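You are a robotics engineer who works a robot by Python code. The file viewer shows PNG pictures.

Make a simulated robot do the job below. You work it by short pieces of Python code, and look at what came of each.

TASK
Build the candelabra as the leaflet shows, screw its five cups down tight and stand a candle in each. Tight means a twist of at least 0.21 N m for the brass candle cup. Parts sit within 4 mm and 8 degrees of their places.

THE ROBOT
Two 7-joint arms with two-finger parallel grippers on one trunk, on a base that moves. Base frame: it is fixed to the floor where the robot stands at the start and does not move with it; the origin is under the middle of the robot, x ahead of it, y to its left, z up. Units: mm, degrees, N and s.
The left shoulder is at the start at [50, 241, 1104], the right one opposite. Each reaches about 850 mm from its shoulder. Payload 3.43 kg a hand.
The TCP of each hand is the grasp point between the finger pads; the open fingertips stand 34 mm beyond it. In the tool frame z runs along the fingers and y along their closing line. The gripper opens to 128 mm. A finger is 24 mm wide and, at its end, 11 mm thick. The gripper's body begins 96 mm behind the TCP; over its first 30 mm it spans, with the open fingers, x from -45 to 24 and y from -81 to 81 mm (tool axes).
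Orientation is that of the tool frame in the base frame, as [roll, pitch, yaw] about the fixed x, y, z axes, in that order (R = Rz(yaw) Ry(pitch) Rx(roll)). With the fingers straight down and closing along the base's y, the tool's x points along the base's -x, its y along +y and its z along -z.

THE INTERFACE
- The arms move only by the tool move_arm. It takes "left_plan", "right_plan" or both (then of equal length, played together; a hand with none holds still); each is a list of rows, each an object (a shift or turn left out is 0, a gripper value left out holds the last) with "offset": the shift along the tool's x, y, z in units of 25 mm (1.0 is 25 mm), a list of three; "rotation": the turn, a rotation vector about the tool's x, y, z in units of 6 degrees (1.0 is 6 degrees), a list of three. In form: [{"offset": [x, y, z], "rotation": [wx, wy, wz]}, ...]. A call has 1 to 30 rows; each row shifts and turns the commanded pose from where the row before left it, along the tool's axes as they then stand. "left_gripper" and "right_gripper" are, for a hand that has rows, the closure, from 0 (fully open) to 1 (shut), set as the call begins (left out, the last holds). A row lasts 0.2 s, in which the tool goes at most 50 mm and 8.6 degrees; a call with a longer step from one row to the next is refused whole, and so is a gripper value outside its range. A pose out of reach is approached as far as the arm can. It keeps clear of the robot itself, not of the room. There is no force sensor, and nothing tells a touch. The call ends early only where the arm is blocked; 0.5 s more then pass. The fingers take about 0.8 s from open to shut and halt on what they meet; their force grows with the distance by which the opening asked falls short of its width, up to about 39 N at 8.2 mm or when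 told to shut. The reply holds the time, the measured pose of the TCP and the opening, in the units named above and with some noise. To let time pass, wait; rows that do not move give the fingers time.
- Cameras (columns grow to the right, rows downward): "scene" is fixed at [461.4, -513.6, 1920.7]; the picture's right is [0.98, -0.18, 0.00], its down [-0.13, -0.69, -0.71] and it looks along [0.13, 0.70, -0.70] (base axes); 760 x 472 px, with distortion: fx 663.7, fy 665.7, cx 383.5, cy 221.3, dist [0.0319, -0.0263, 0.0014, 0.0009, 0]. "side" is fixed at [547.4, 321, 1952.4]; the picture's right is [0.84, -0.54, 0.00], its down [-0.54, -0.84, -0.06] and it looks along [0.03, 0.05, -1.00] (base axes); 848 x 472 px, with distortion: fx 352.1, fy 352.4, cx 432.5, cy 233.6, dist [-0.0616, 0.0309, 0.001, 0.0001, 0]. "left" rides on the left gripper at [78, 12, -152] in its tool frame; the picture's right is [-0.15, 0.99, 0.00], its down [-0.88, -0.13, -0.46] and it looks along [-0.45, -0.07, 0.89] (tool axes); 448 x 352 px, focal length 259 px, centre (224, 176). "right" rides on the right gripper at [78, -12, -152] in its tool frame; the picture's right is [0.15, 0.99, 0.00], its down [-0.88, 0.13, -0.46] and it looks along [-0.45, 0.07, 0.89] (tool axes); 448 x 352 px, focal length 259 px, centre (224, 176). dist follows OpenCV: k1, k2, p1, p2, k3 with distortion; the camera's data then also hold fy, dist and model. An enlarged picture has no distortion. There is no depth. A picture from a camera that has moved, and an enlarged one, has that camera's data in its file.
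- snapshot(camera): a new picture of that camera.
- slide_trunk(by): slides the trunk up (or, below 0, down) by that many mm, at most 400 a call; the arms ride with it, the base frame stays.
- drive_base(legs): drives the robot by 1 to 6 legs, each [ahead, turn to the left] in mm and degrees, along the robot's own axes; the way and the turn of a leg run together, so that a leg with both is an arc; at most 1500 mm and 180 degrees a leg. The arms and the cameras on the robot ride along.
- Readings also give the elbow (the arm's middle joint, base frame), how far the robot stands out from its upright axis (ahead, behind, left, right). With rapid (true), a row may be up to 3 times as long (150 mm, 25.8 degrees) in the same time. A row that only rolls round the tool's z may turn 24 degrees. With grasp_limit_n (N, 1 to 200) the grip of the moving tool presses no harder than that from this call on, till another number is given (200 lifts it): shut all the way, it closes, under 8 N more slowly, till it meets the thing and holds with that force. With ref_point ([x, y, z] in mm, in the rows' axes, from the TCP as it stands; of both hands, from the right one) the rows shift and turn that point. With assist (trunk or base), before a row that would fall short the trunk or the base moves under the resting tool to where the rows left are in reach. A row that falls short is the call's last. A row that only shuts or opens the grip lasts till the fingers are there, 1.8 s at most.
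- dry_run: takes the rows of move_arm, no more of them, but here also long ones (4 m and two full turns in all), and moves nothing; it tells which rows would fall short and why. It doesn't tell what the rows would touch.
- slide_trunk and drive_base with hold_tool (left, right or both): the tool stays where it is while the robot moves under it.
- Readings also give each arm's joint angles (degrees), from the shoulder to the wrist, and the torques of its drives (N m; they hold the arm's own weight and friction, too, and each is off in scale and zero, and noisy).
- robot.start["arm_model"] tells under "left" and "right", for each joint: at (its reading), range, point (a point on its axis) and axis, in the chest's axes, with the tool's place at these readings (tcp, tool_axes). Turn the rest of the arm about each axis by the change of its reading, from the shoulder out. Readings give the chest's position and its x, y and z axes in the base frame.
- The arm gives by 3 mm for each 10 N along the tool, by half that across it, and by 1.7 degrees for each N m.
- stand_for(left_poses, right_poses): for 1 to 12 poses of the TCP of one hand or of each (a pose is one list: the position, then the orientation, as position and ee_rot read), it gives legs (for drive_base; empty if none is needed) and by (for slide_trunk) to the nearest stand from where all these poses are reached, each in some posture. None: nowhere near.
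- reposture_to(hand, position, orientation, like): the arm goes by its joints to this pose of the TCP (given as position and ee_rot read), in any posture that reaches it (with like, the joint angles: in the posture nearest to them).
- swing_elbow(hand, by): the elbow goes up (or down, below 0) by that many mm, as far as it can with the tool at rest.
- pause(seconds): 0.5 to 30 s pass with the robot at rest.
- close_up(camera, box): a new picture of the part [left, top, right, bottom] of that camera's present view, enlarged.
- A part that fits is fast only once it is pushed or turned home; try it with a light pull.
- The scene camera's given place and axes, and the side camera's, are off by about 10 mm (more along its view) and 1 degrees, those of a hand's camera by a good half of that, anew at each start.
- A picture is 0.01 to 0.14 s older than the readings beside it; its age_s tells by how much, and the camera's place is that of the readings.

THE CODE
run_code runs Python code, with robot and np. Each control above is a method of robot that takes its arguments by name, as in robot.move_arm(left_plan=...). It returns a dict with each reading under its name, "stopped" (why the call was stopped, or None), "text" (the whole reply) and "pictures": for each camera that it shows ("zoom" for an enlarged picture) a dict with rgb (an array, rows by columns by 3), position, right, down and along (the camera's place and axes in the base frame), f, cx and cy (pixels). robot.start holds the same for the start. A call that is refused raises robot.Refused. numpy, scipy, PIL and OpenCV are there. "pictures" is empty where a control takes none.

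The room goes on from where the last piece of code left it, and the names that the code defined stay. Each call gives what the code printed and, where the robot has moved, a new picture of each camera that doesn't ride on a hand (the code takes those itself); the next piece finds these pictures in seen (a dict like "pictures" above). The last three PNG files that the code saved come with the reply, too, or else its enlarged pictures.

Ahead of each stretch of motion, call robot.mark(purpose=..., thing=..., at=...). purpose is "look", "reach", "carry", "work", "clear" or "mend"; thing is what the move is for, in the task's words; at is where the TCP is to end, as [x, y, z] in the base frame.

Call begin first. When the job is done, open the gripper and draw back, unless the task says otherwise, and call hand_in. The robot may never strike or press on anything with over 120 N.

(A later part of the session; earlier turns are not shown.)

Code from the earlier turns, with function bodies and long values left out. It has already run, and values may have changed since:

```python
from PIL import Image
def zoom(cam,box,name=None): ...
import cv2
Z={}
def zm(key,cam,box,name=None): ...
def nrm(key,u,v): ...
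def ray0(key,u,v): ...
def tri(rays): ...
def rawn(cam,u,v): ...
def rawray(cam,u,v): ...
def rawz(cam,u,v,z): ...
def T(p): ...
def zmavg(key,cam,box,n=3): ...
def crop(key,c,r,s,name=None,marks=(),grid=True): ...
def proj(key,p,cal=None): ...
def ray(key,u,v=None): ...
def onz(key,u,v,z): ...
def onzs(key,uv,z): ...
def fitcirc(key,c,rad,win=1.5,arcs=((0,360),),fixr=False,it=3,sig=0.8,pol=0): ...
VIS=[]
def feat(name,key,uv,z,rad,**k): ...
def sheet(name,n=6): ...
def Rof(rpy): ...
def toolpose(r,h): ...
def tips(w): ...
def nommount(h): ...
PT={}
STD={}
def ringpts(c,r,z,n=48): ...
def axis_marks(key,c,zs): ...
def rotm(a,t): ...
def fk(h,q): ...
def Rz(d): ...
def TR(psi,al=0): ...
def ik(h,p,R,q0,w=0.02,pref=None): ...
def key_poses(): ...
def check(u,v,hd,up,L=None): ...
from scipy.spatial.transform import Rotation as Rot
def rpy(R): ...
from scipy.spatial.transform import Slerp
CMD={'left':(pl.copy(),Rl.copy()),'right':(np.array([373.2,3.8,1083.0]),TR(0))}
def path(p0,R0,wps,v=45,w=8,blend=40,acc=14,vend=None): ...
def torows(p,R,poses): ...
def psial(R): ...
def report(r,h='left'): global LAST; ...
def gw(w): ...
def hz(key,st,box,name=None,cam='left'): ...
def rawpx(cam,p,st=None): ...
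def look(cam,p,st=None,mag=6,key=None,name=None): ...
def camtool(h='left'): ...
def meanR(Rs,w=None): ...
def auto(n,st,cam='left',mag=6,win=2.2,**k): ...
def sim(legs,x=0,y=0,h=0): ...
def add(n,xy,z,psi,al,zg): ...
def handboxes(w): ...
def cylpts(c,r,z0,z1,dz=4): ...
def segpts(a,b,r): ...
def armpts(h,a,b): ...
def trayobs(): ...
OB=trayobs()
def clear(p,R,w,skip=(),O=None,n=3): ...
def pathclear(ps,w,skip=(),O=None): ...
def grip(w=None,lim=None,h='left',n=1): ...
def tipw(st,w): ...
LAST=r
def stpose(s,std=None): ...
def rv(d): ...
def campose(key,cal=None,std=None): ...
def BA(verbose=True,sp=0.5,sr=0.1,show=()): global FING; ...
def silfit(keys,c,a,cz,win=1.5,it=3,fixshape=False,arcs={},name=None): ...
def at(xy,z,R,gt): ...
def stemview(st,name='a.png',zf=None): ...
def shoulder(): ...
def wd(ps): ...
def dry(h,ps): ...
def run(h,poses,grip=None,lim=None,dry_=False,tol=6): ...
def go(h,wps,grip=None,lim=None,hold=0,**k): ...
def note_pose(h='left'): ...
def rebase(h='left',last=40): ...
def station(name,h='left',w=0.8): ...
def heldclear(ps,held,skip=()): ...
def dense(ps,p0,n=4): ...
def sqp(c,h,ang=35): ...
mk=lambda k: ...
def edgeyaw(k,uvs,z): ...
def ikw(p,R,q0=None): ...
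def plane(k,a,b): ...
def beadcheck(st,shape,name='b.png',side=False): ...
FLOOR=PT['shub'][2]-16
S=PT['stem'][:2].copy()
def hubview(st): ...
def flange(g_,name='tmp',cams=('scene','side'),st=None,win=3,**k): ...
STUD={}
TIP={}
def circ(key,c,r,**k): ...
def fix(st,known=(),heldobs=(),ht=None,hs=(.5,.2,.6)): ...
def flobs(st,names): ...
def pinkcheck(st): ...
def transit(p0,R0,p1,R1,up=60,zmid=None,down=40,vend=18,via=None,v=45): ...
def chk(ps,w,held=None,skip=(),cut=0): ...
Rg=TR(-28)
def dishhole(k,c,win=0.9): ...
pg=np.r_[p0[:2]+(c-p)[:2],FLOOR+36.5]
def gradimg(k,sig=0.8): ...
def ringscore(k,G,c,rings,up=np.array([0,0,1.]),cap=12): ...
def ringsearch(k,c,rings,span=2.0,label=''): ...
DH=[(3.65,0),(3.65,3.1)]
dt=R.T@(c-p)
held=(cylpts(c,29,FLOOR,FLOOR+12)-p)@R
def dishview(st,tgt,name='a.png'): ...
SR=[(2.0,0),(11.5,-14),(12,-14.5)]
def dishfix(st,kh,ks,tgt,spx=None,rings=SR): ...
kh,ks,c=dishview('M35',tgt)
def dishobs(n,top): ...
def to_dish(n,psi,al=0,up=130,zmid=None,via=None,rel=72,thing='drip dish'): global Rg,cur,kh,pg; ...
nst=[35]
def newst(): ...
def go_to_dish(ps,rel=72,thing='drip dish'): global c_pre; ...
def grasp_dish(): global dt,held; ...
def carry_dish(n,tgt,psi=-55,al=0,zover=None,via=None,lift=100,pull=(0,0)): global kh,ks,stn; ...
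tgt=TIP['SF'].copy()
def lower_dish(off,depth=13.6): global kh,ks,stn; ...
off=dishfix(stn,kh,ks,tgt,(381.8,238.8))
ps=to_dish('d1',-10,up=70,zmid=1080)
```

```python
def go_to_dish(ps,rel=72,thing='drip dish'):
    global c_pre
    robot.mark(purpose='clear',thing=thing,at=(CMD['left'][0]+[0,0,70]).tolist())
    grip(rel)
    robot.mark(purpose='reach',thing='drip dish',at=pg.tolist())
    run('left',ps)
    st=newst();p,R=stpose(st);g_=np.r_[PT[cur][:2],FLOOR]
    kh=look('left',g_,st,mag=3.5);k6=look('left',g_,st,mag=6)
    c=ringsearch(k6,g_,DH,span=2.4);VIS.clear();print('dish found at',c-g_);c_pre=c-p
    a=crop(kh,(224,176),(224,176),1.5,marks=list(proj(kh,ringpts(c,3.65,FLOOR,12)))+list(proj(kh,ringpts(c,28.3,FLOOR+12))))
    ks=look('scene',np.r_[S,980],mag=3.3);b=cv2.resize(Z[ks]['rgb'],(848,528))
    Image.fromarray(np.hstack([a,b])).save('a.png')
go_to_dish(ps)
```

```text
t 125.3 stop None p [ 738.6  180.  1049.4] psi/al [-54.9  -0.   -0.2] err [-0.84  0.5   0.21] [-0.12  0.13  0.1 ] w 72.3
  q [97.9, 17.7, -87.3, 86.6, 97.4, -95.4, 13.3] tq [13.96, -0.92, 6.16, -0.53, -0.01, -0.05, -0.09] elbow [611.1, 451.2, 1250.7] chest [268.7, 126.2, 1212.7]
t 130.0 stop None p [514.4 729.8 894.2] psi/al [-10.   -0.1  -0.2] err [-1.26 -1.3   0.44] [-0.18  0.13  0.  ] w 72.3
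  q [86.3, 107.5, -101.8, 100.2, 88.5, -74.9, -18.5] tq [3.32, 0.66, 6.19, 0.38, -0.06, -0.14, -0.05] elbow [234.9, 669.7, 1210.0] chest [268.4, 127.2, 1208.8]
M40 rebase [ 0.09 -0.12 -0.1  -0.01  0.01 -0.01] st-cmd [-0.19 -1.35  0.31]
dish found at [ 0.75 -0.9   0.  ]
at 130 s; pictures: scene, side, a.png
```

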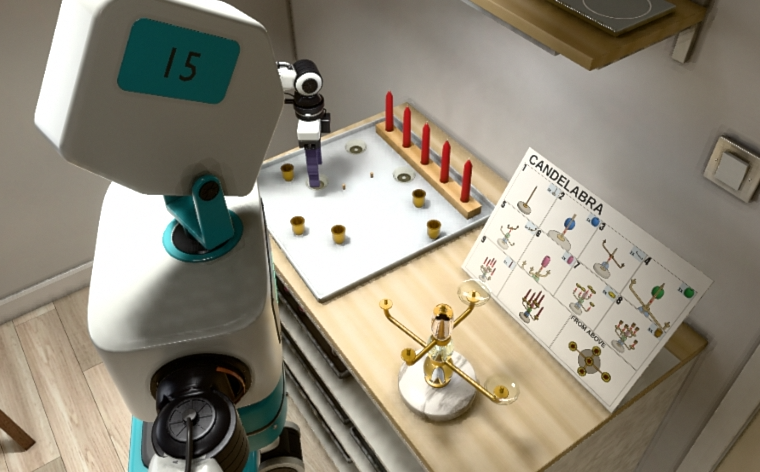

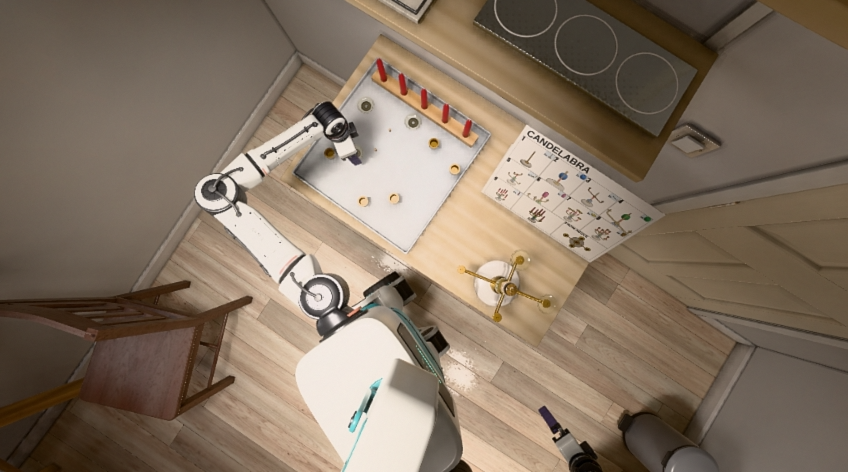

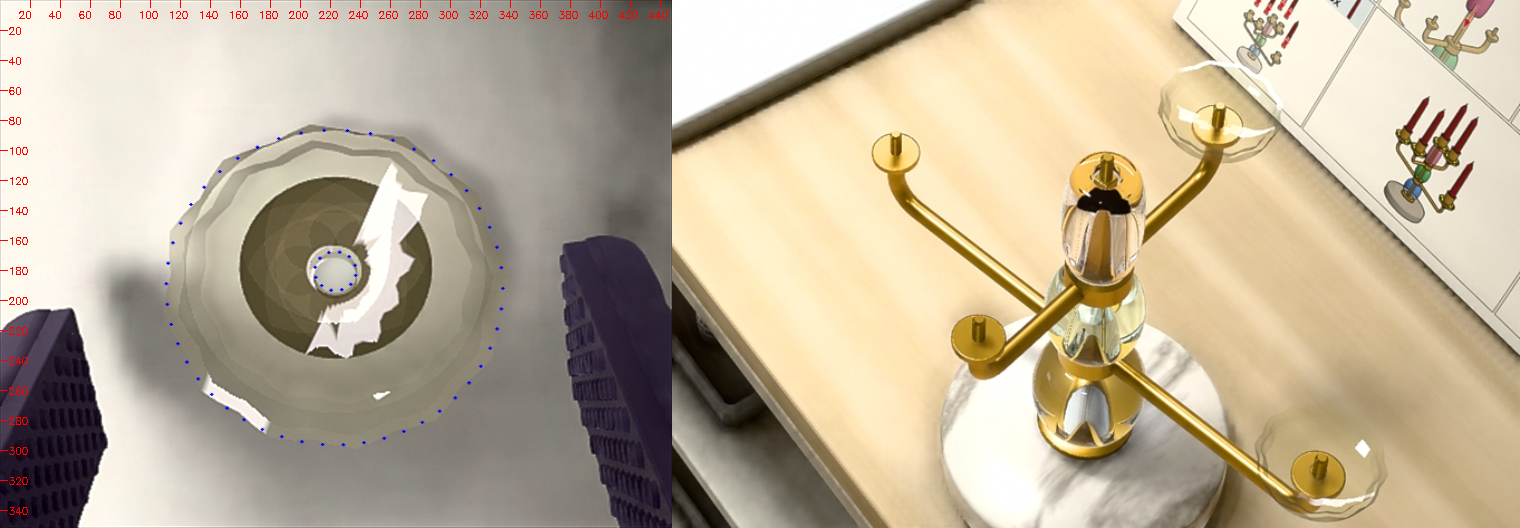

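```python
grasp_dish()
tgt=TIP['SN'].copy();tgt[:2]=(TIP['SN'][:2]+STUD['SN'][:2])/2
off=carry_dish('SN',tgt,via=(590,380))
```

```text
t 131.0 stop None p [516.1 730.6 862.3] psi/al [-9.9 -0.1 -0.2] err [-0.5  -0.94  0.54] [-0.18  0.13  0.1 ] w 72.3
  q [84.1, 105.2, -106.2, 97.9, 88.7, -68.3, -18.4] tq [2.46, 0.38, 5.62, 0.39, -0.08, 0.02, -0.08] elbow [243.5, 669.7, 1211.3] chest [268.4, 127.2, 1209.0]
t 132.8 stop None p [516.1 730.5 862.1] psi/al [-9.9 -0.2 -0.2] err [-0.5  -1.04  0.34] [-0.16  0.23  0.1 ] w 56.5
  q [84.1, 105.2, -106.2, 98.0, 88.6, -68.3, -18.4] tq [2.95, 0.64, 5.9, 0.14, -0.03, -0.06, -0.11] elbow [243.5, 669.7, 1211.3] chest [268.4, 127.2, 1209.0]
M41 rebase [-0.12 -0.07  0.06 -0.    0.02  0.  ] st-cmd [-0.56 -0.96  0.37]
dt [-0.73 -0.23 36.92] w 56.5
24 rows (294, 428) [(21.0, 'pink', 'fing'), (23.9, 'short', 'fing'), (31.0, 'stem', 'fing'), (44.2, 'cup1', 'fing')] [(30.3, 'short'), (32.1, 'cup1'), (34.3, 'peg1'), (34.5, 'pink')] every row is in reach
t 137.9 stop None p [ 604.3   86.  1064.8] psi/al [-54.8   0.1  -0. ] err [ 0.18  0.22 -0.84] [-0.08 -0.06  0.2 ] w 56.5
  q [102.0, 5.6, -85.3, 102.1, 102.9, -93.1, 41.3] tq [12.02, 0.91, 5.97, -1.33, -0.08, -0.08, -0.16] elbow [616.2, 385.1, 1280.6] chest [269.2, 125.9, 1213.7]
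M42 rebase [-0.09 -0.08  0.08 -0.01  0.   -0.  ] st-cmd [-0.29 -0.13 -0.23]
pred [-0.37 -0.25  3.36]
hole px [226.19 188.82] [384.31 240.64]
fix [-0.64  0.47 -0.3   0.    0.01 -0.  ] res [[-0.0, -0.01], [0.0, 0.0]]
offset [-1.01  0.23  3.06] tool [-0.73 -0.23 36.92]
at 138 s; pictures: scene, side, a.png, b.png
```

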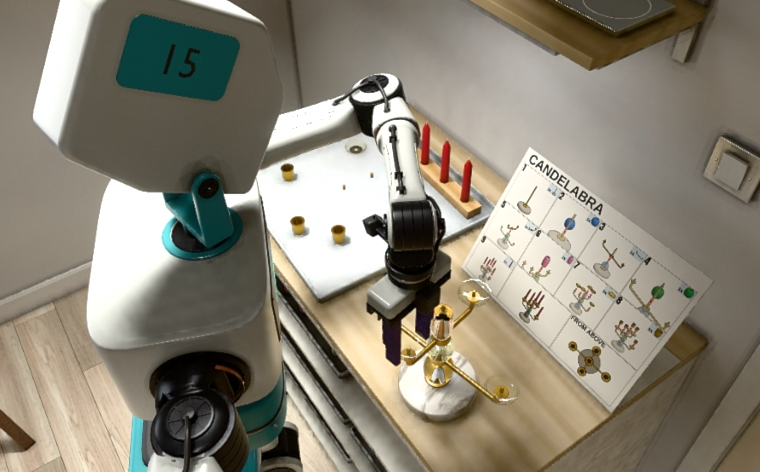

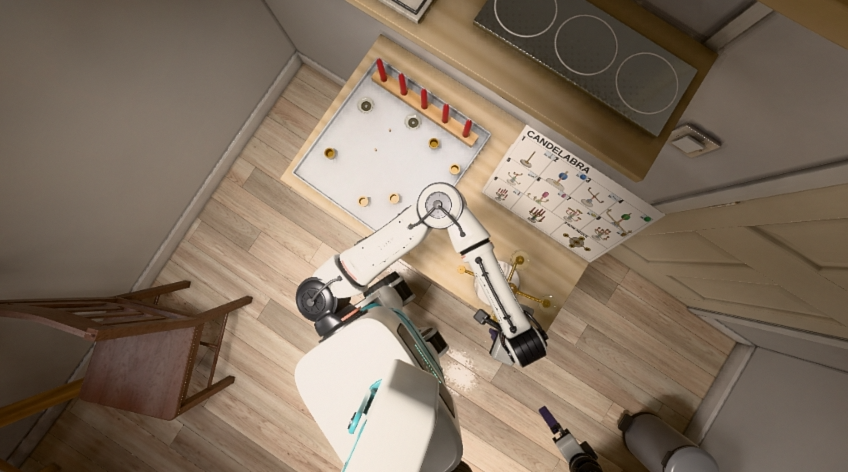

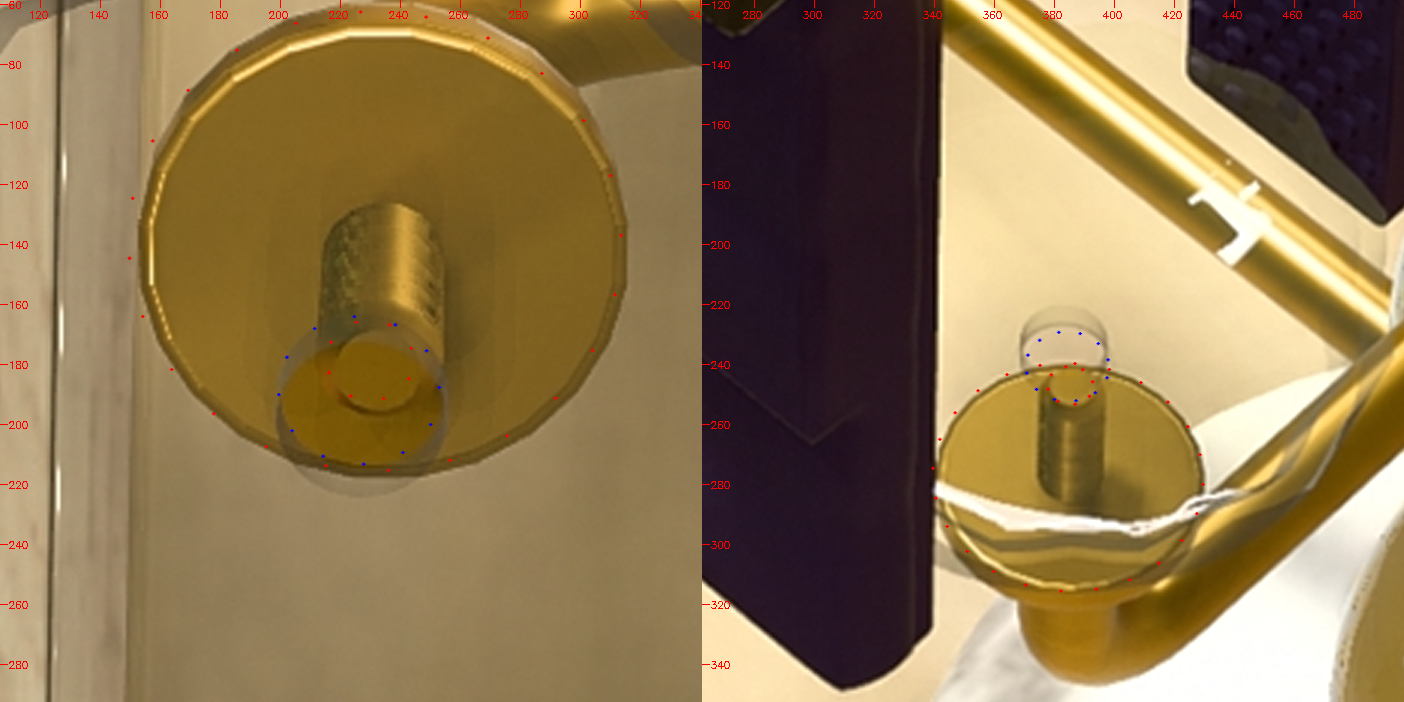

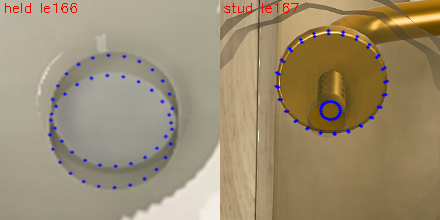

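```python
off=dishfix(stn,kh,ks,tgt,(383,237.7));VIS.clear();off[:2]*=0.8
lower_dish(off,13.9)
dishobs('SN',STUD['SN'])
ps=to_dish('d5',-20,up=70,zmid=1080,via=(590,420))
```

```text
fix [-0.67  0.66  0.18  0.01  0.01 -0.  ] res [[-0.04, -0.02], [0.04, 0.02], [-0.44, 0.16]]
offset [-1.03  0.45  3.61] tool [-0.72 -0.19 36.85]
t 139.4 stop None p [ 604.5   83.  1049.5] psi/al [-54.8   0.1  -0. ] err [-0.35 -2.34  1.29] [-0.08 -0.06  0.2 ] w 56.5
  q [100.5, 5.5, -86.7, 102.5, 101.2, -91.9, 41.4] tq [12.34, 0.63, 6.06, -0.95, -0.04, 0.02, -0.11] elbow [618.8, 388.5, 1271.3] chest [269.2, 126.0, 1213.7]
M43 rebase [-0.02 -0.07  0.03 -0.    0.01  0.  ] st-cmd [-0.27 -1.49  1.01]
pred [  0.45  -2.01 -12.88]
[(10.8, 'rim', 'fing'), (37.0, 'rack', 'fing'), (43.0, 'c1', 'body')]
24 rows (299, 583) [(6.6, 'dishSN', 'fing'), (10.3, 'pink', 'fing'), (23.2, 'stem', 'fing'), (23.5, 'short', 'fing')]  every row is in reach
at 139 s; pictures: scene, side, a.png
```

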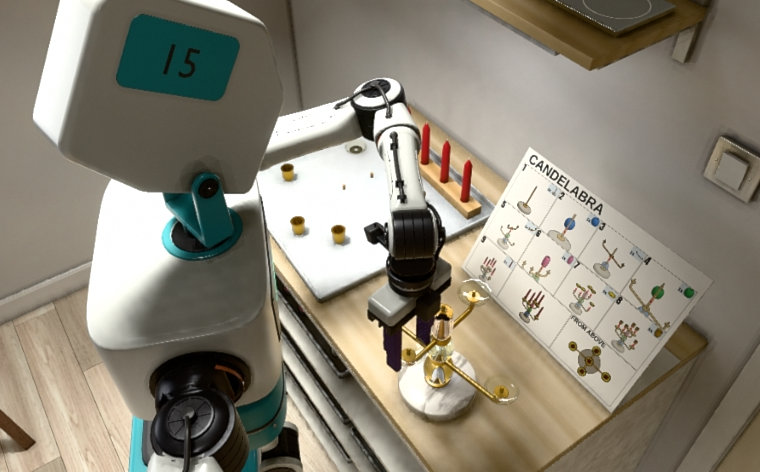

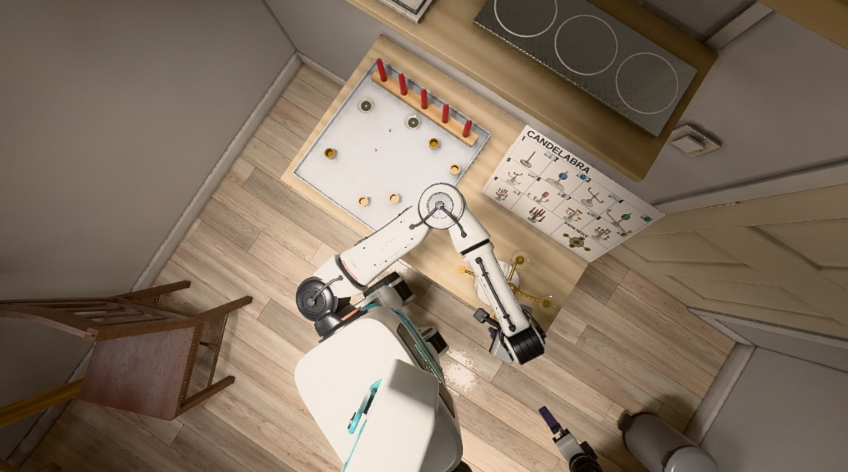

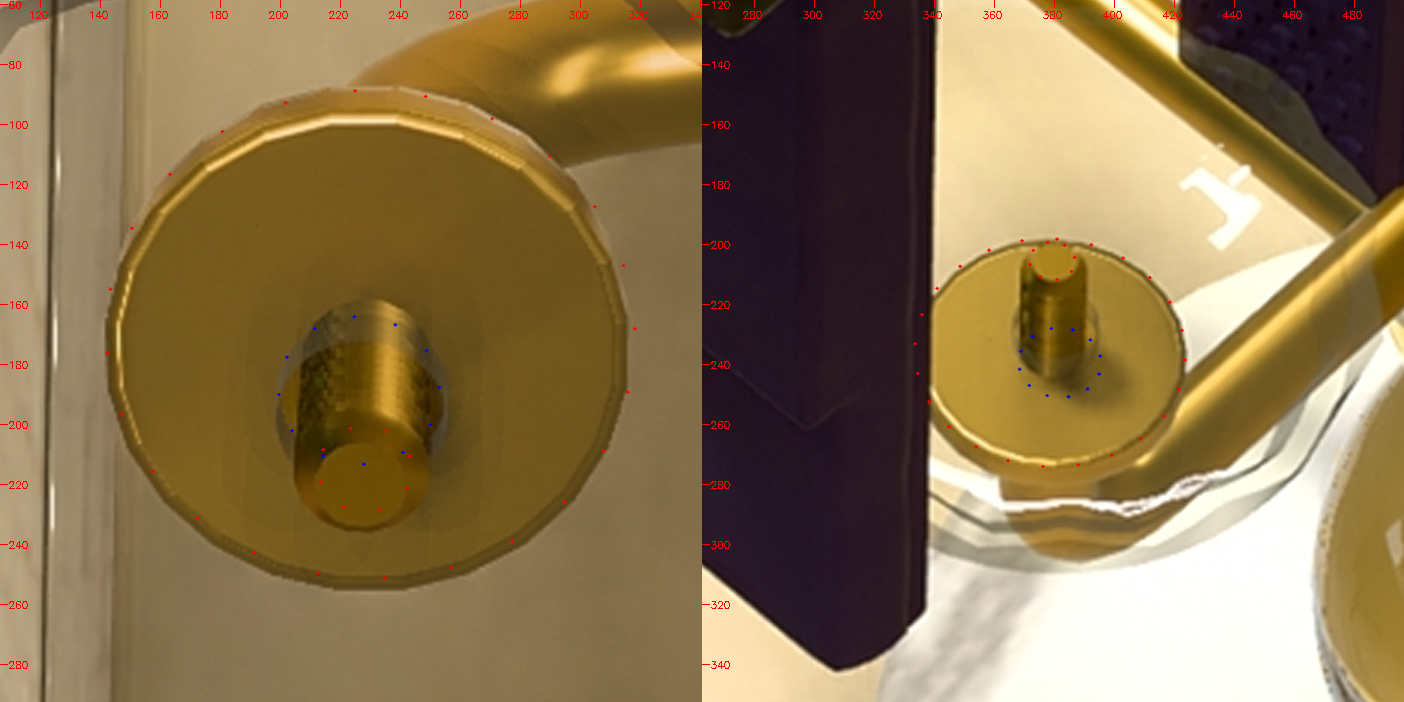

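```python
go_to_dish(ps)
```

```text
t 140.1 stop None p [ 604.5   83.  1049.5] psi/al [-54.8   0.1  -0. ] err [-0.33 -2.27  1.25] [-0.07 -0.07  0.2 ] w 72.0
  q [100.5, 5.5, -86.7, 102.5, 101.2, -91.9, 41.4] tq [12.44, 0.2, 6.22, -1.03, 0.01, -0.04, -0.11] elbow [618.8, 388.5, 1271.3] chest [269.2, 126.0, 1213.7]
t 145.4 stop None p [631.  850.1 893.1] psi/al [-20.1   0.    0. ] err [ 0.22  0.41 -0.66] [ 0.  -0.  -0.1] w 72.0
  q [75.8, 75.5, -91.7, 42.8, 99.2, -76.9, -55.1] tq [8.94, 3.76, 4.16, -0.71, -0.11, -0.07, -0.03] elbow [401.0, 665.7, 1193.7] chest [268.7, 126.3, 1217.2]
M44 rebase [ 0.06 -0.06 -0.1  -0.01  0.01 -0.01] st-cmd [-0.   -0.41 -0.36]
dish found at [-1.5  -0.75  0.  ]
at 145 s; pictures: scene, side, a.png
```

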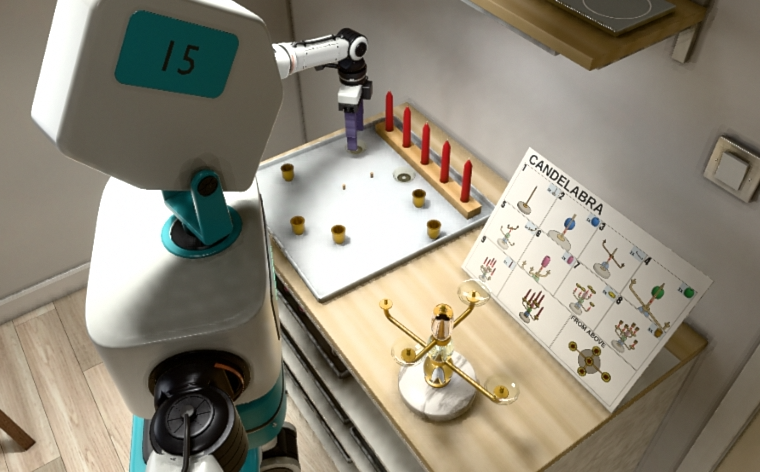

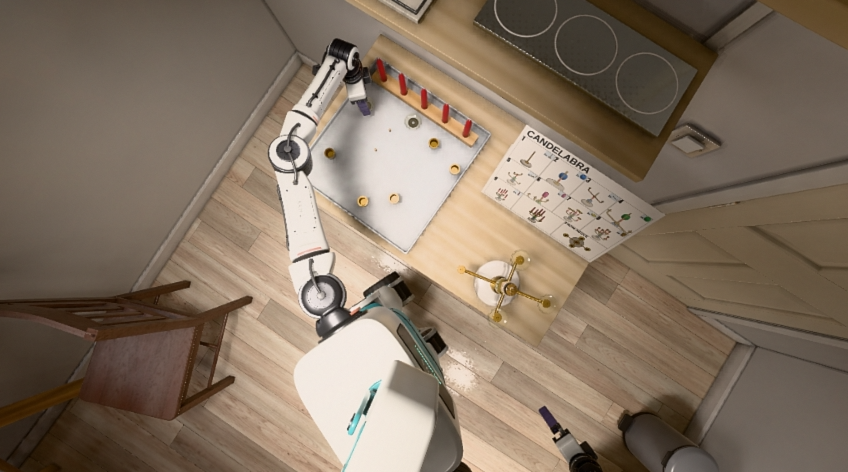

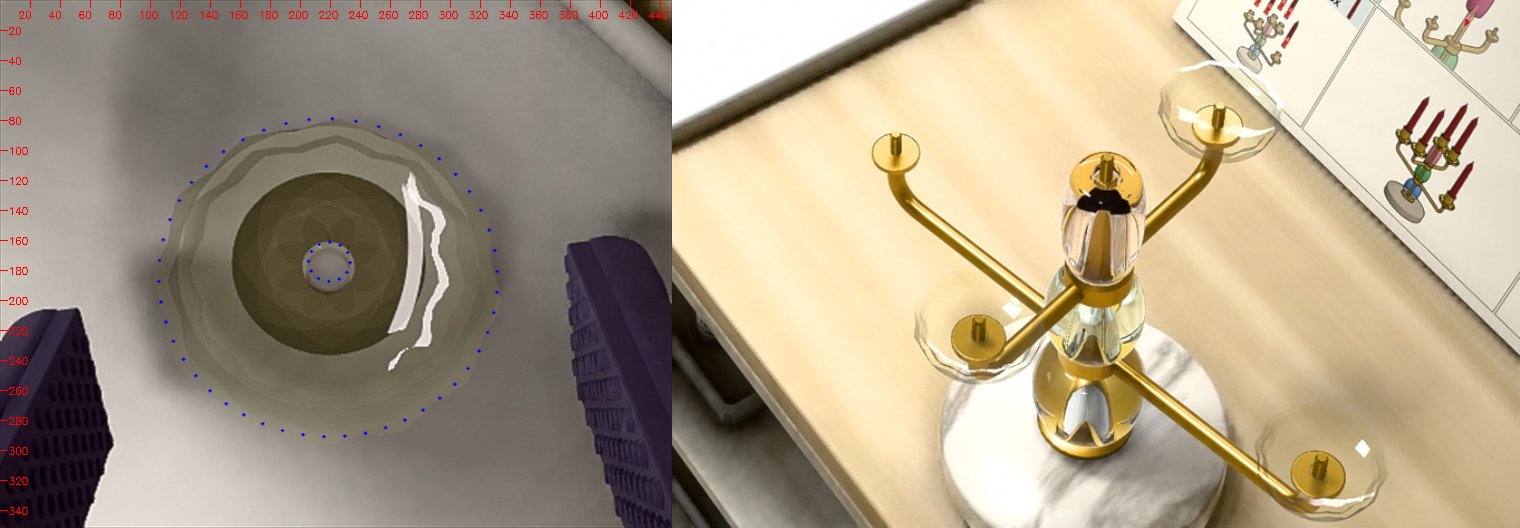

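```python
c_pre[:2]+=[0.7,-0.3]
grasp_dish()
tgt=PT['stem'].copy()
SR_=SR;SRC=[(2.0,0),(3.0,-1.0,(-145,35))]
_df=dishfix
def dishfix(st,kh,ks,tgt,spx=None,rings=None):
    return _df(st,kh,ks,tgt,spx,rings or (SRC if tgt[2]>1050 else SR))
off=carry_dish('C',tgt,via=(640,450),pull=(-10,-15),zover=1145)
```

```text
t 146.7 stop None p [628.6 849.9 862. ] psi/al [-20.1   0.1   0. ] err [-1.39  0.84  0.24] [-0.03 -0.09 -0.1 ] w 72.0
  q [70.5, 73.4, -91.4, 39.6, 102.4, -72.9, -56.8] tq [8.93, 4.83, 3.5, -0.84, -0.04, -0.06, -0.12] elbow [412.8, 662.1, 1180.4] chest [268.6, 126.4, 1217.1]
t 148.4 stop None p [628.6 850.  862. ] psi/al [-20.1   0.1   0. ] err [-1.39  0.94  0.24] [-0.03 -0.09 -0.1 ] w 54.7
  q [70.5, 73.4, -91.4, 39.6, 102.4, -72.9, -56.8] tq [8.49, 4.27, 3.63, -1.01, 0.0, -0.07, -0.09] elbow [412.8, 662.1, 1180.4] chest [268.7, 126.4, 1217.1]
M45 rebase [-0.04  0.03 -0.03 -0.01  0.   -0.  ] st-cmd [-0.49  0.48 -0.07]
dt [-1.9  -0.29 36.41] w 54.7
25 rows (367, 585) [(17.0, 'rim', 'fing'), (22.6, 'pink', 'fing'), (23.0, 'stem', 'fing'), (43.6, 'c1', 'body')] [(27.4, 'rim'), (31.1, 'stem'), (36.9, 'pink'), (52.7, 'rack')] every row is in reach
t 153.8 stop None p [ 672.   133.2 1102.1] psi/al [-55.   0.  -0.] err [ 1.57 -0.53  0.49] [-0.  0.  0.] w 54.7
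  q [105.9, 13.0, -86.0, 93.9, 106.1, -96.4, 26.1] tq [12.79, 0.3, 6.09, -1.37, -0.08, 0.03, -0.09] elbow [609.4, 423.3, 1301.0] chest [267.6, 125.8, 1214.0]
M46 rebase [ 0.11 -0.02  0.02 -0.    0.01  0.  ] st-cmd [ 0.84 -0.17  0.58]
pred [ 0.92 -0.18  4.11]
hole px [226.96 192.17] [384.08 239.81]
fix [ 2.13 -2.33  0.89 -0.02 -0.01  0.  ] res [[0.01, 0.02], [0.0, 0.0]]
offset [ 3.06 -2.52  5.  ] tool [-1.9  -0.29 36.41]
at 154 s; pictures: scene, side, a.png, b.png
```

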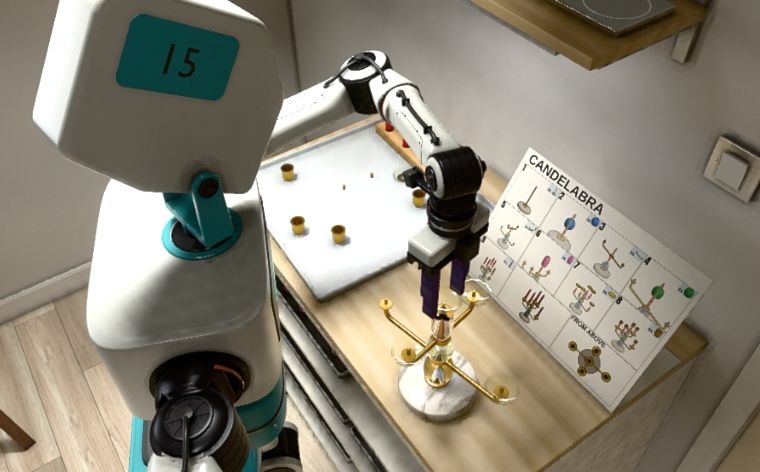

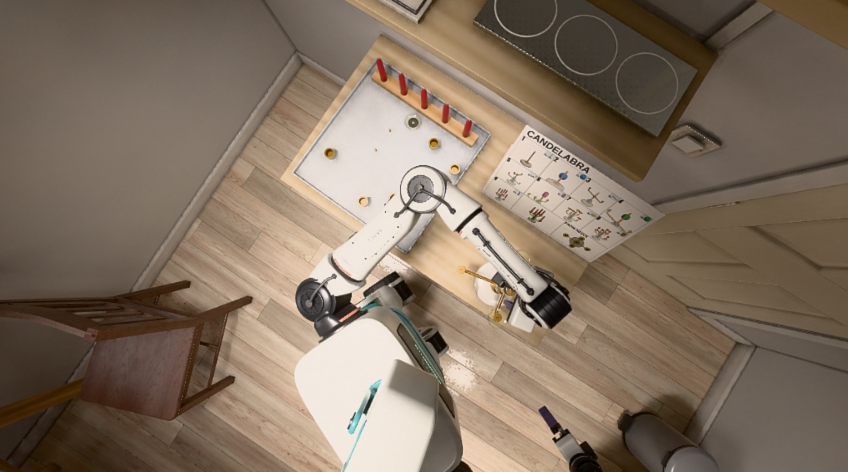

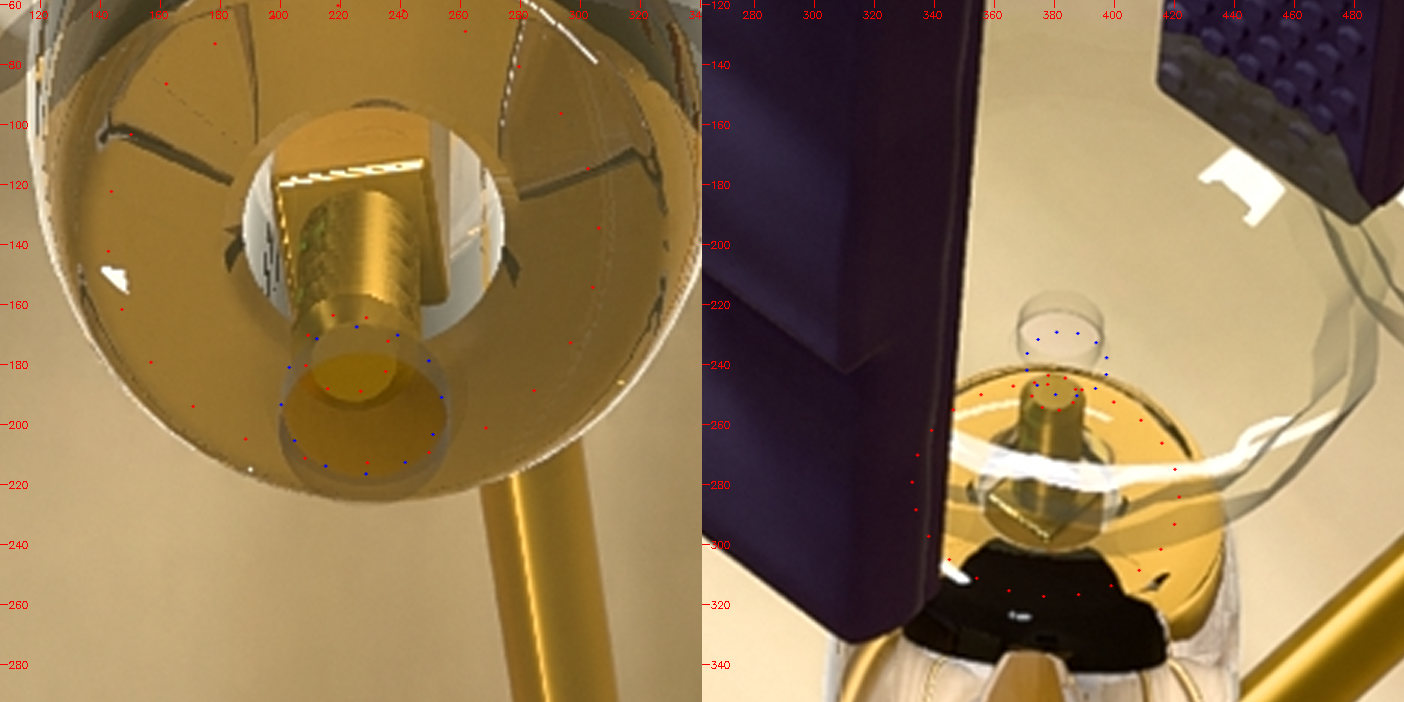

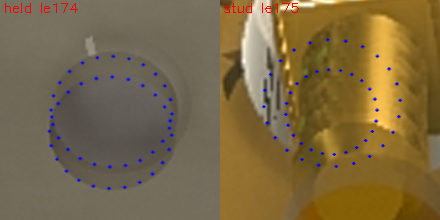

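```python
def manfix(st,tip_px,hole_px,spx,tgt):
    STD[st]=np.zeros(6)
    w_,t_=fix(st,[(kh,np.array(tip_px),tgt,.1)],[(kh,np.array(hole_px),.1),(ks,np.array(spx),.3)],dt,hs=(.3,.3,.4));off=w_-tgt;print('offset',off,'tool',t_);return off
off=manfix(stn,(225,179.3),(227.6,192),(382.3,232.7),tgt);off[:2]*=0.85
lower_dish(off,14.0)
dishobs('C',np.r_[S,1047.4])
ps=to_dish('d4',24,al=8,up=60,zmid=1110,via=(660,420))
```

```text
fix [-0.75  0.8   1.46  0.01  0.01 -0.  ] res [[-0.04, -0.02], [0.03, 0.02], [-0.35, 0.25]]
offset [0.22 0.76 5.75] tool [-1.83 -0.16 36.22]
t 155.4 stop None p [ 671.2  133.1 1083.6] psi/al [-55.   0.  -0.] err [0.85 0.03 1.72] [ 0.   -0.01 -0.  ] w 54.7
  q [104.0, 13.3, -87.1, 95.5, 104.2, -94.7, 27.0] tq [11.78, -0.64, 5.05, -1.27, -0.11, 0.0, -0.12] elbow [609.7, 427.7, 1291.8] chest [267.5, 125.8, 1214.0]
M47 rebase [-0.   -0.08  0.1  -0.01  0.   -0.  ] st-cmd [ 0.09 -0.39  1.49]
pred [  0.02  -1.15 -14.64]
[(22.0, 'c3', 'box'), (25.4, 'rack', 'fing'), (34.0, 'cup4', 'fing')]
21 rows (360, 516) [(6.9, 'dishC', 'fing'), (17.1, 'pink', 'fing'), (24.4, 'd4', 'fing'), (27.5, 'dishSN', 'fing')]  every row is in reach
at 155 s; pictures: scene, side, a.png
```

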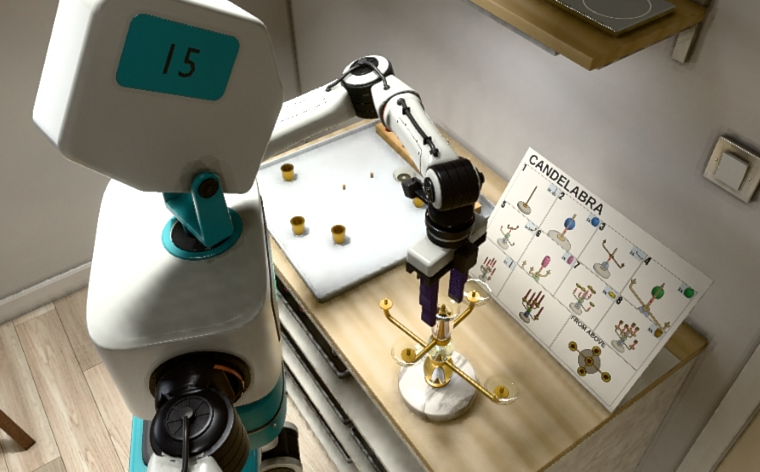

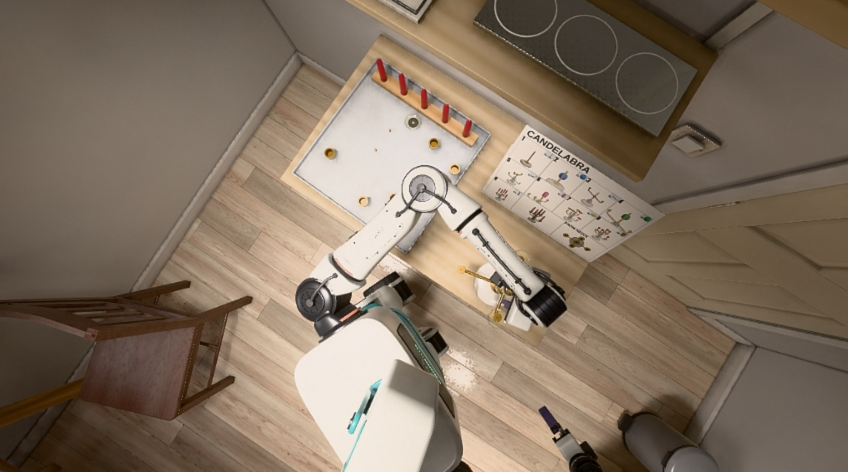

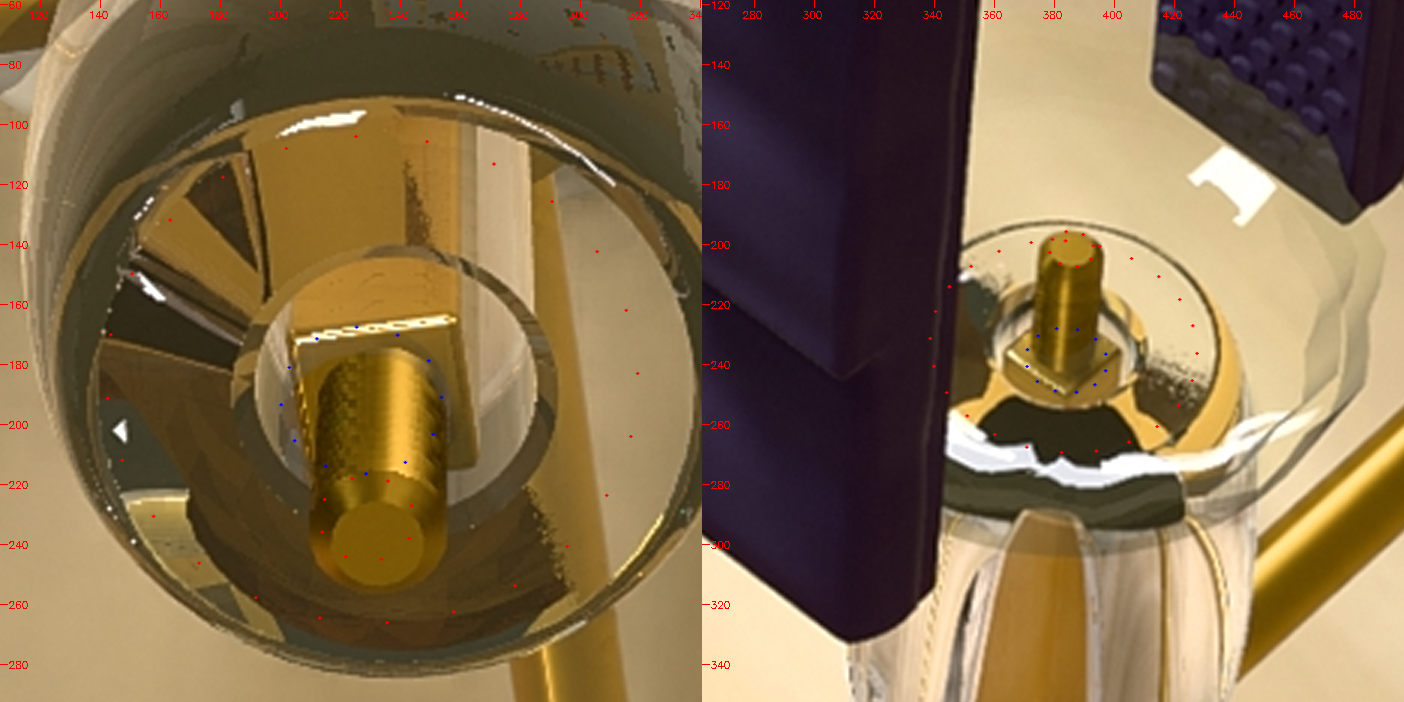

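```python
go_to_dish(ps)
```

```text
t 156.2 stop None p [ 669.   133.4 1082.4] psi/al [-55.   0.  -0.] err [-1.35  0.41  0.42] [ 0.01 -0.02 -0.  ] w 71.9
  q [103.9, 13.3, -87.1, 95.5, 104.1, -94.6, 27.0] tq [13.29, 0.79, 6.16, -0.97, 0.0, -0.09, -0.11] elbow [610.7, 423.2, 1287.9] chest [267.6, 125.8, 1213.9]
t 160.9 stop None p [725.4 715.9 895.1] psi/al [23.99  7.9  -0.1 ] err [-1.2   0.94 -0.  ] [-0.13  0.05 -0.01] w 71.9
  q [81.9, 74.7, -96.4, 72.3, 89.5, -68.3, 21.0] tq [9.45, 1.14, 5.92, 0.01, -0.09, 0.16, -0.05] elbow [407.4, 662.6, 1202.1] chest [269.9, 125.8, 1217.3]
M48 rebase [ 0.03  0.03 -0.1  -0.01  0.01 -0.  ] st-cmd [-0.25  1.18 -0.25]
dish found at [-1.4  -0.75  0.  ]
at 161 s; pictures: scene, side, a.png
```

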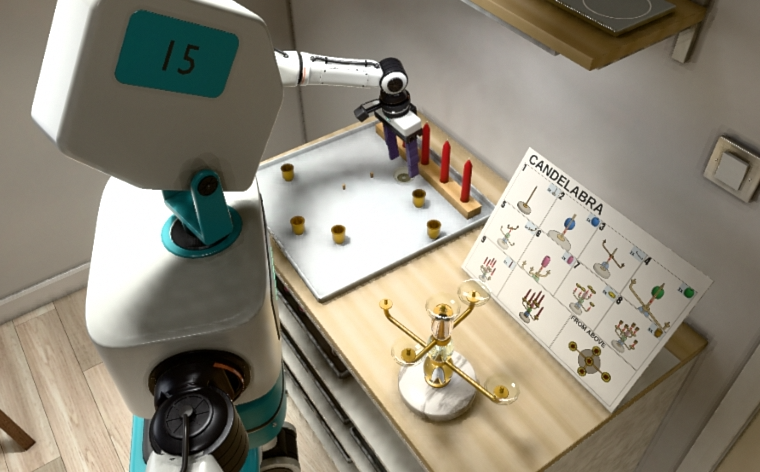

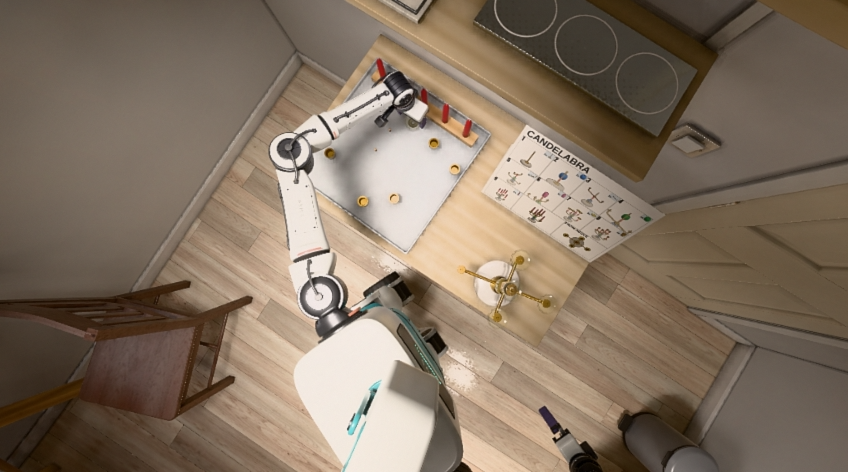

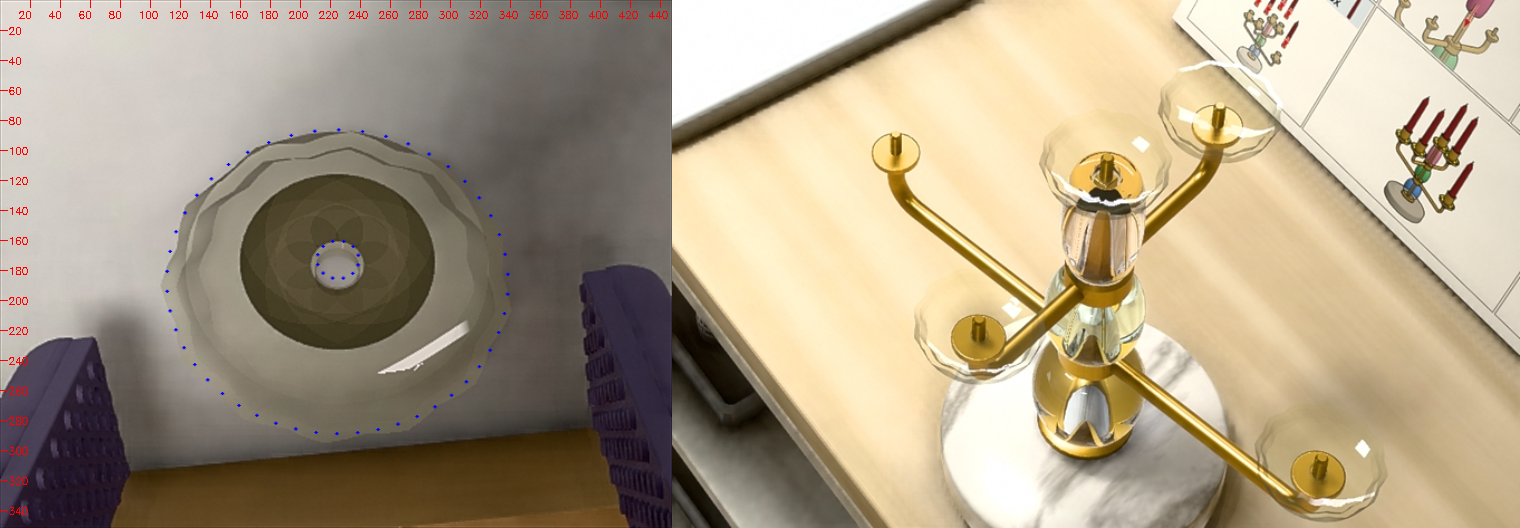

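```python
c_pre[:2]+=[0.7,0.3]
grasp_dish()
tgt=TIP['LL'].copy();tgt[:2]=(TIP['LL'][:2]+STUD['LL'][:2])/2
off=carry_dish('LL',tgt,al=8,via=(660,450),pull=(-15,-7),lift=90)
```

```text
t 162.2 stop None p [725.6 715.2 862.6] psi/al [23.99  8.   -0.1 ] err [-0.55  1.87 -0.5 ] [-0.09 -0.04 -0.01] w 71.9
  q [77.8, 73.1, -97.0, 70.5, 90.1, -63.7, 21.1] tq [10.08, 1.79, 5.67, -0.66, -0.05, 0.09, -0.11] elbow [415.3, 661.0, 1191.6] chest [269.9, 125.8, 1217.3]
t 163.9 stop None p [725.8 715.1 862.6] psi/al [23.99  8.   -0.1 ] err [-0.35  1.77 -0.5 ] [-0.09 -0.04 -0.01] w 54.5
  q [77.8, 73.1, -97.0, 70.5, 90.1, -63.7, 21.1] tq [10.1, 1.91, 5.75, -0.35, -0.05, 0.07, -0.11] elbow [415.3, 661.0, 1191.6] chest [269.9, 125.8, 1217.3]
M49 rebase [ 0.05  0.06 -0.02 -0.01  0.   -0.01] st-cmd [ 0.21  1.   -0.16]
dt [-0.12 -0.26 38.04] w 54.5
20 rows (278, 517) [(23.4, 'c3', 'box'), (25.0, 'long', 'fing'), (26.8, 'rack', 'fing'), (39.6, 'cup4', 'fing')] [(10.4, 'rack'), (21.4, 'c3'), (31.0, 'long'), (48.1, 'peg2')] every row is in reach
t 168.2 stop None p [ 595.5  242.7 1007.6] psi/al [-54.8   8.   -0. ] err [ 2.14 -0.68  1.1 ] [-0.   0.   0.2] w 54.6
  q [93.2, 42.8, -88.4, 133.0, 89.7, -84.5, 34.4] tq [10.35, -0.31, 5.49, -0.25, -0.17, 0.12, -0.17] elbow [552.8, 570.7, 1233.3] chest [269.8, 125.0, 1219.8]
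M50 rebase [ 0.03  0.    0.1  -0.01 -0.    0.  ] st-cmd [ 0.86 -0.38  0.53]
pred [ 0.9  -0.36  4.13]
hole px [225.49 193.37] [384.21 241.19]
fix [-0.62  0.16 -0.25  0.    0.01 -0.  ] res [[-0.0, -0.0], [0.0, -0.0]]
offset [ 0.27 -0.19  3.88] tool [-0.12 -0.26 38.04]
at 168 s; pictures: scene, side, a.png, b.png
```

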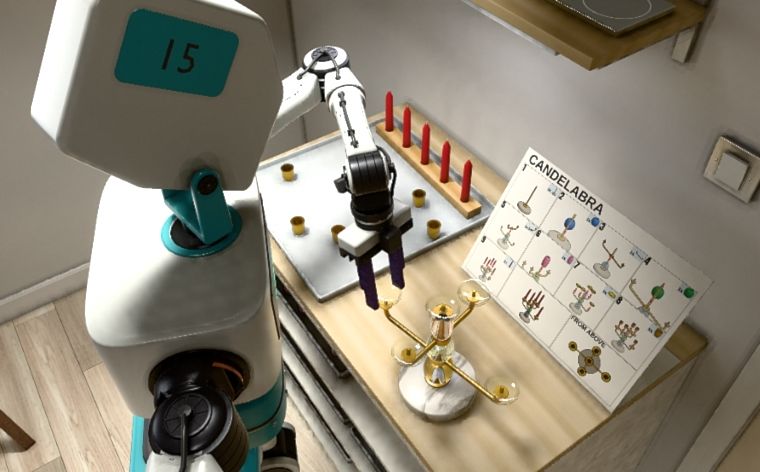

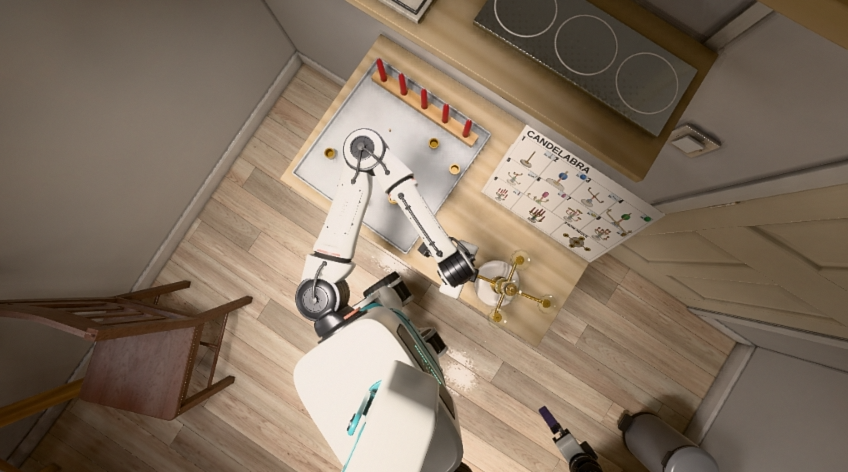

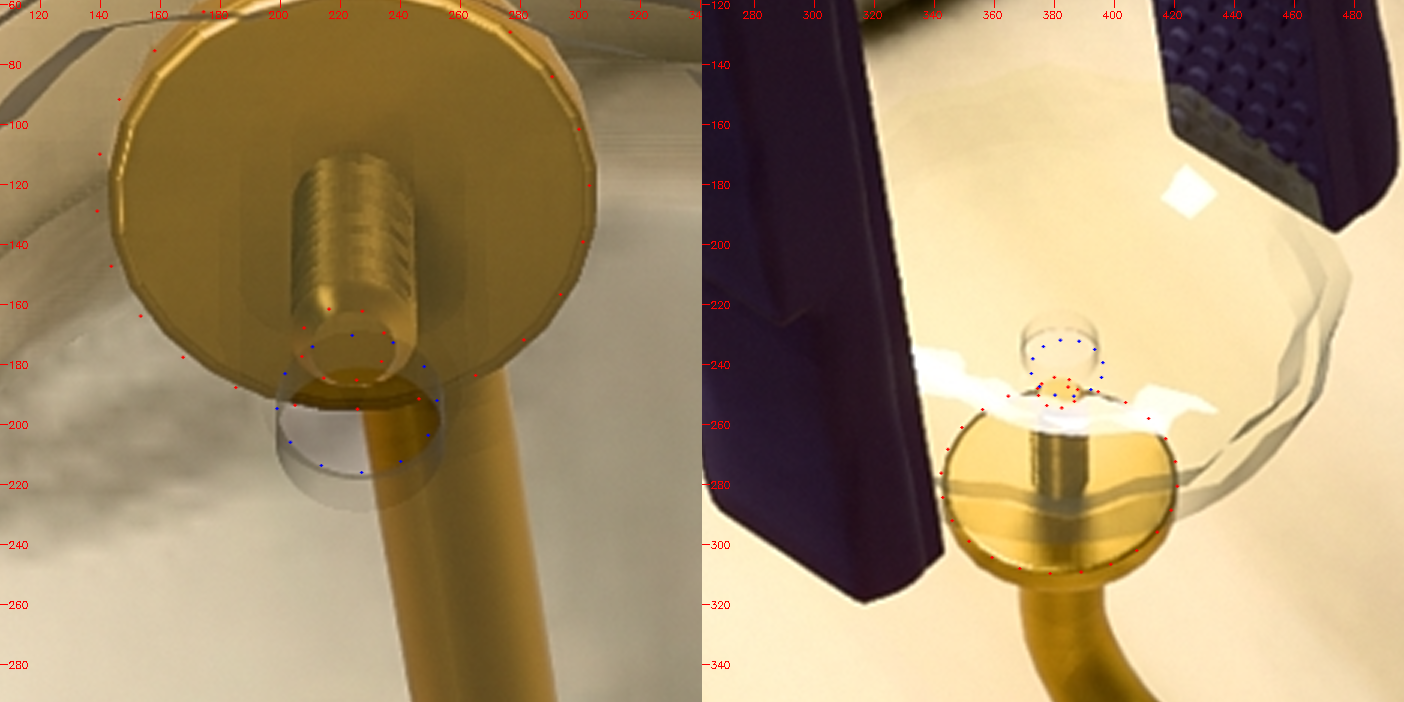

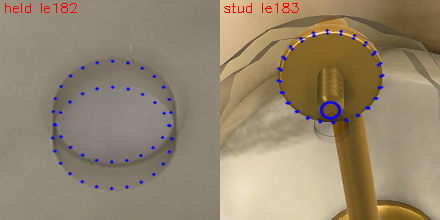

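```python
off=dishfix(stn,kh,ks,tgt,(382,237.7));VIS.clear();off[:2]*=0.8
lower_dish(off,13.7)
dishobs('LL',STUD['LL'])
for i in range(1,6):
    n='cup%d'%i;p=np.r_[PT[n][:2],FLOOR+14+34]
    print(n,PT[n],[(psi,clear(p,TR(psi),50,[n])[0][:2],ikw(p,TR(psi))[0][6]) for psi in(20,60,100)])
for n in STUD: print(n,ikw(STUD[n]+[0,0,60],TR(0),np.array([100,10,-85,95,100,-95,80.])))
```

```text
fix [-0.81  0.61  0.59  0.    0.01 -0.  ] res [[-0.04, -0.01], [0.03, 0.01], [-0.27, 0.2]]
offset [0.08 0.32 4.84] tool [-0.08 -0.22 37.91]
t 169.5 stop None p [592.8 243.3 989.4] psi/al [-54.7   8.   -0. ] err [-0.52  0.17  1.34] [0.01 0.   0.3 ] w 54.6
  q [90.9, 42.9, -90.2, 133.3, 86.2, -83.2, 34.8] tq [10.88, -0.97, 5.34, 0.34, 0.01, 0.05, -0.08] elbow [549.8, 570.0, 1227.1] chest [269.8, 125.1, 1219.8]
M51 rebase [ 0.   -0.01  0.1  -0.    0.    0.  ] st-cmd [-0.32  0.12  0.8 ]
pred [ -0.32  -0.13 -14.05]
cup1 [448.75 767.16 861.13] [(20, (28.8, 'rim'), np.float64(-3.0)), (60, (29.4, 'rim'), np.float64(37.0)), (100, (46.2, 'rim'), np.float64(77.0))]
cup2 [456.75 577.08 861.15] [(20, (41.3, 'rim'), np.float64(47.0)), (60, (22.8, 'rim'), np.float64(87.0)), (100, (16.8, 'rim'), np.float64(126.0))]
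cup3 [543.12 531.92 861.13] [(20, (45.1, 'cup2'), np.float64(56.0)), (60, (40.0, 'cup2'), np.float64(96.0)), (100, (42.4, 'cup2'), np.float64(136.0))]
cup4 [744.54 612.8  861.14] [(20, (28.6, 'c4'), np.float64(29.0)), (60, (23.3, 'c5'), np.float64(69.0)), (100, (3.0, 'c4'), np.float64(108.0))]
cup5 [754.5  506.58 861.14] [(20, (0.0, 'rim'), np.float64(46.0)), (60, (0.0, 'rim'), np.float64(86.0)), (100, (6.3, 'rim'), np.float64(126.0))]
LL (array([102.,  36., -96., 126.,  98., -85.,  89.]), np.float64(0.0))
LR (array([ 96., -11., -94.,  59.,  98., -89.,  68.]), np.float64(0.0))
SF (array([106.,  18., -95.,  87., 105., -91.,  67.]), np.float64(0.0))
SN (array([108.,   6., -91., 102., 108., -87.,  95.]), np.float64(0.0))
at 170 s; pictures: scene, side, a.png
```

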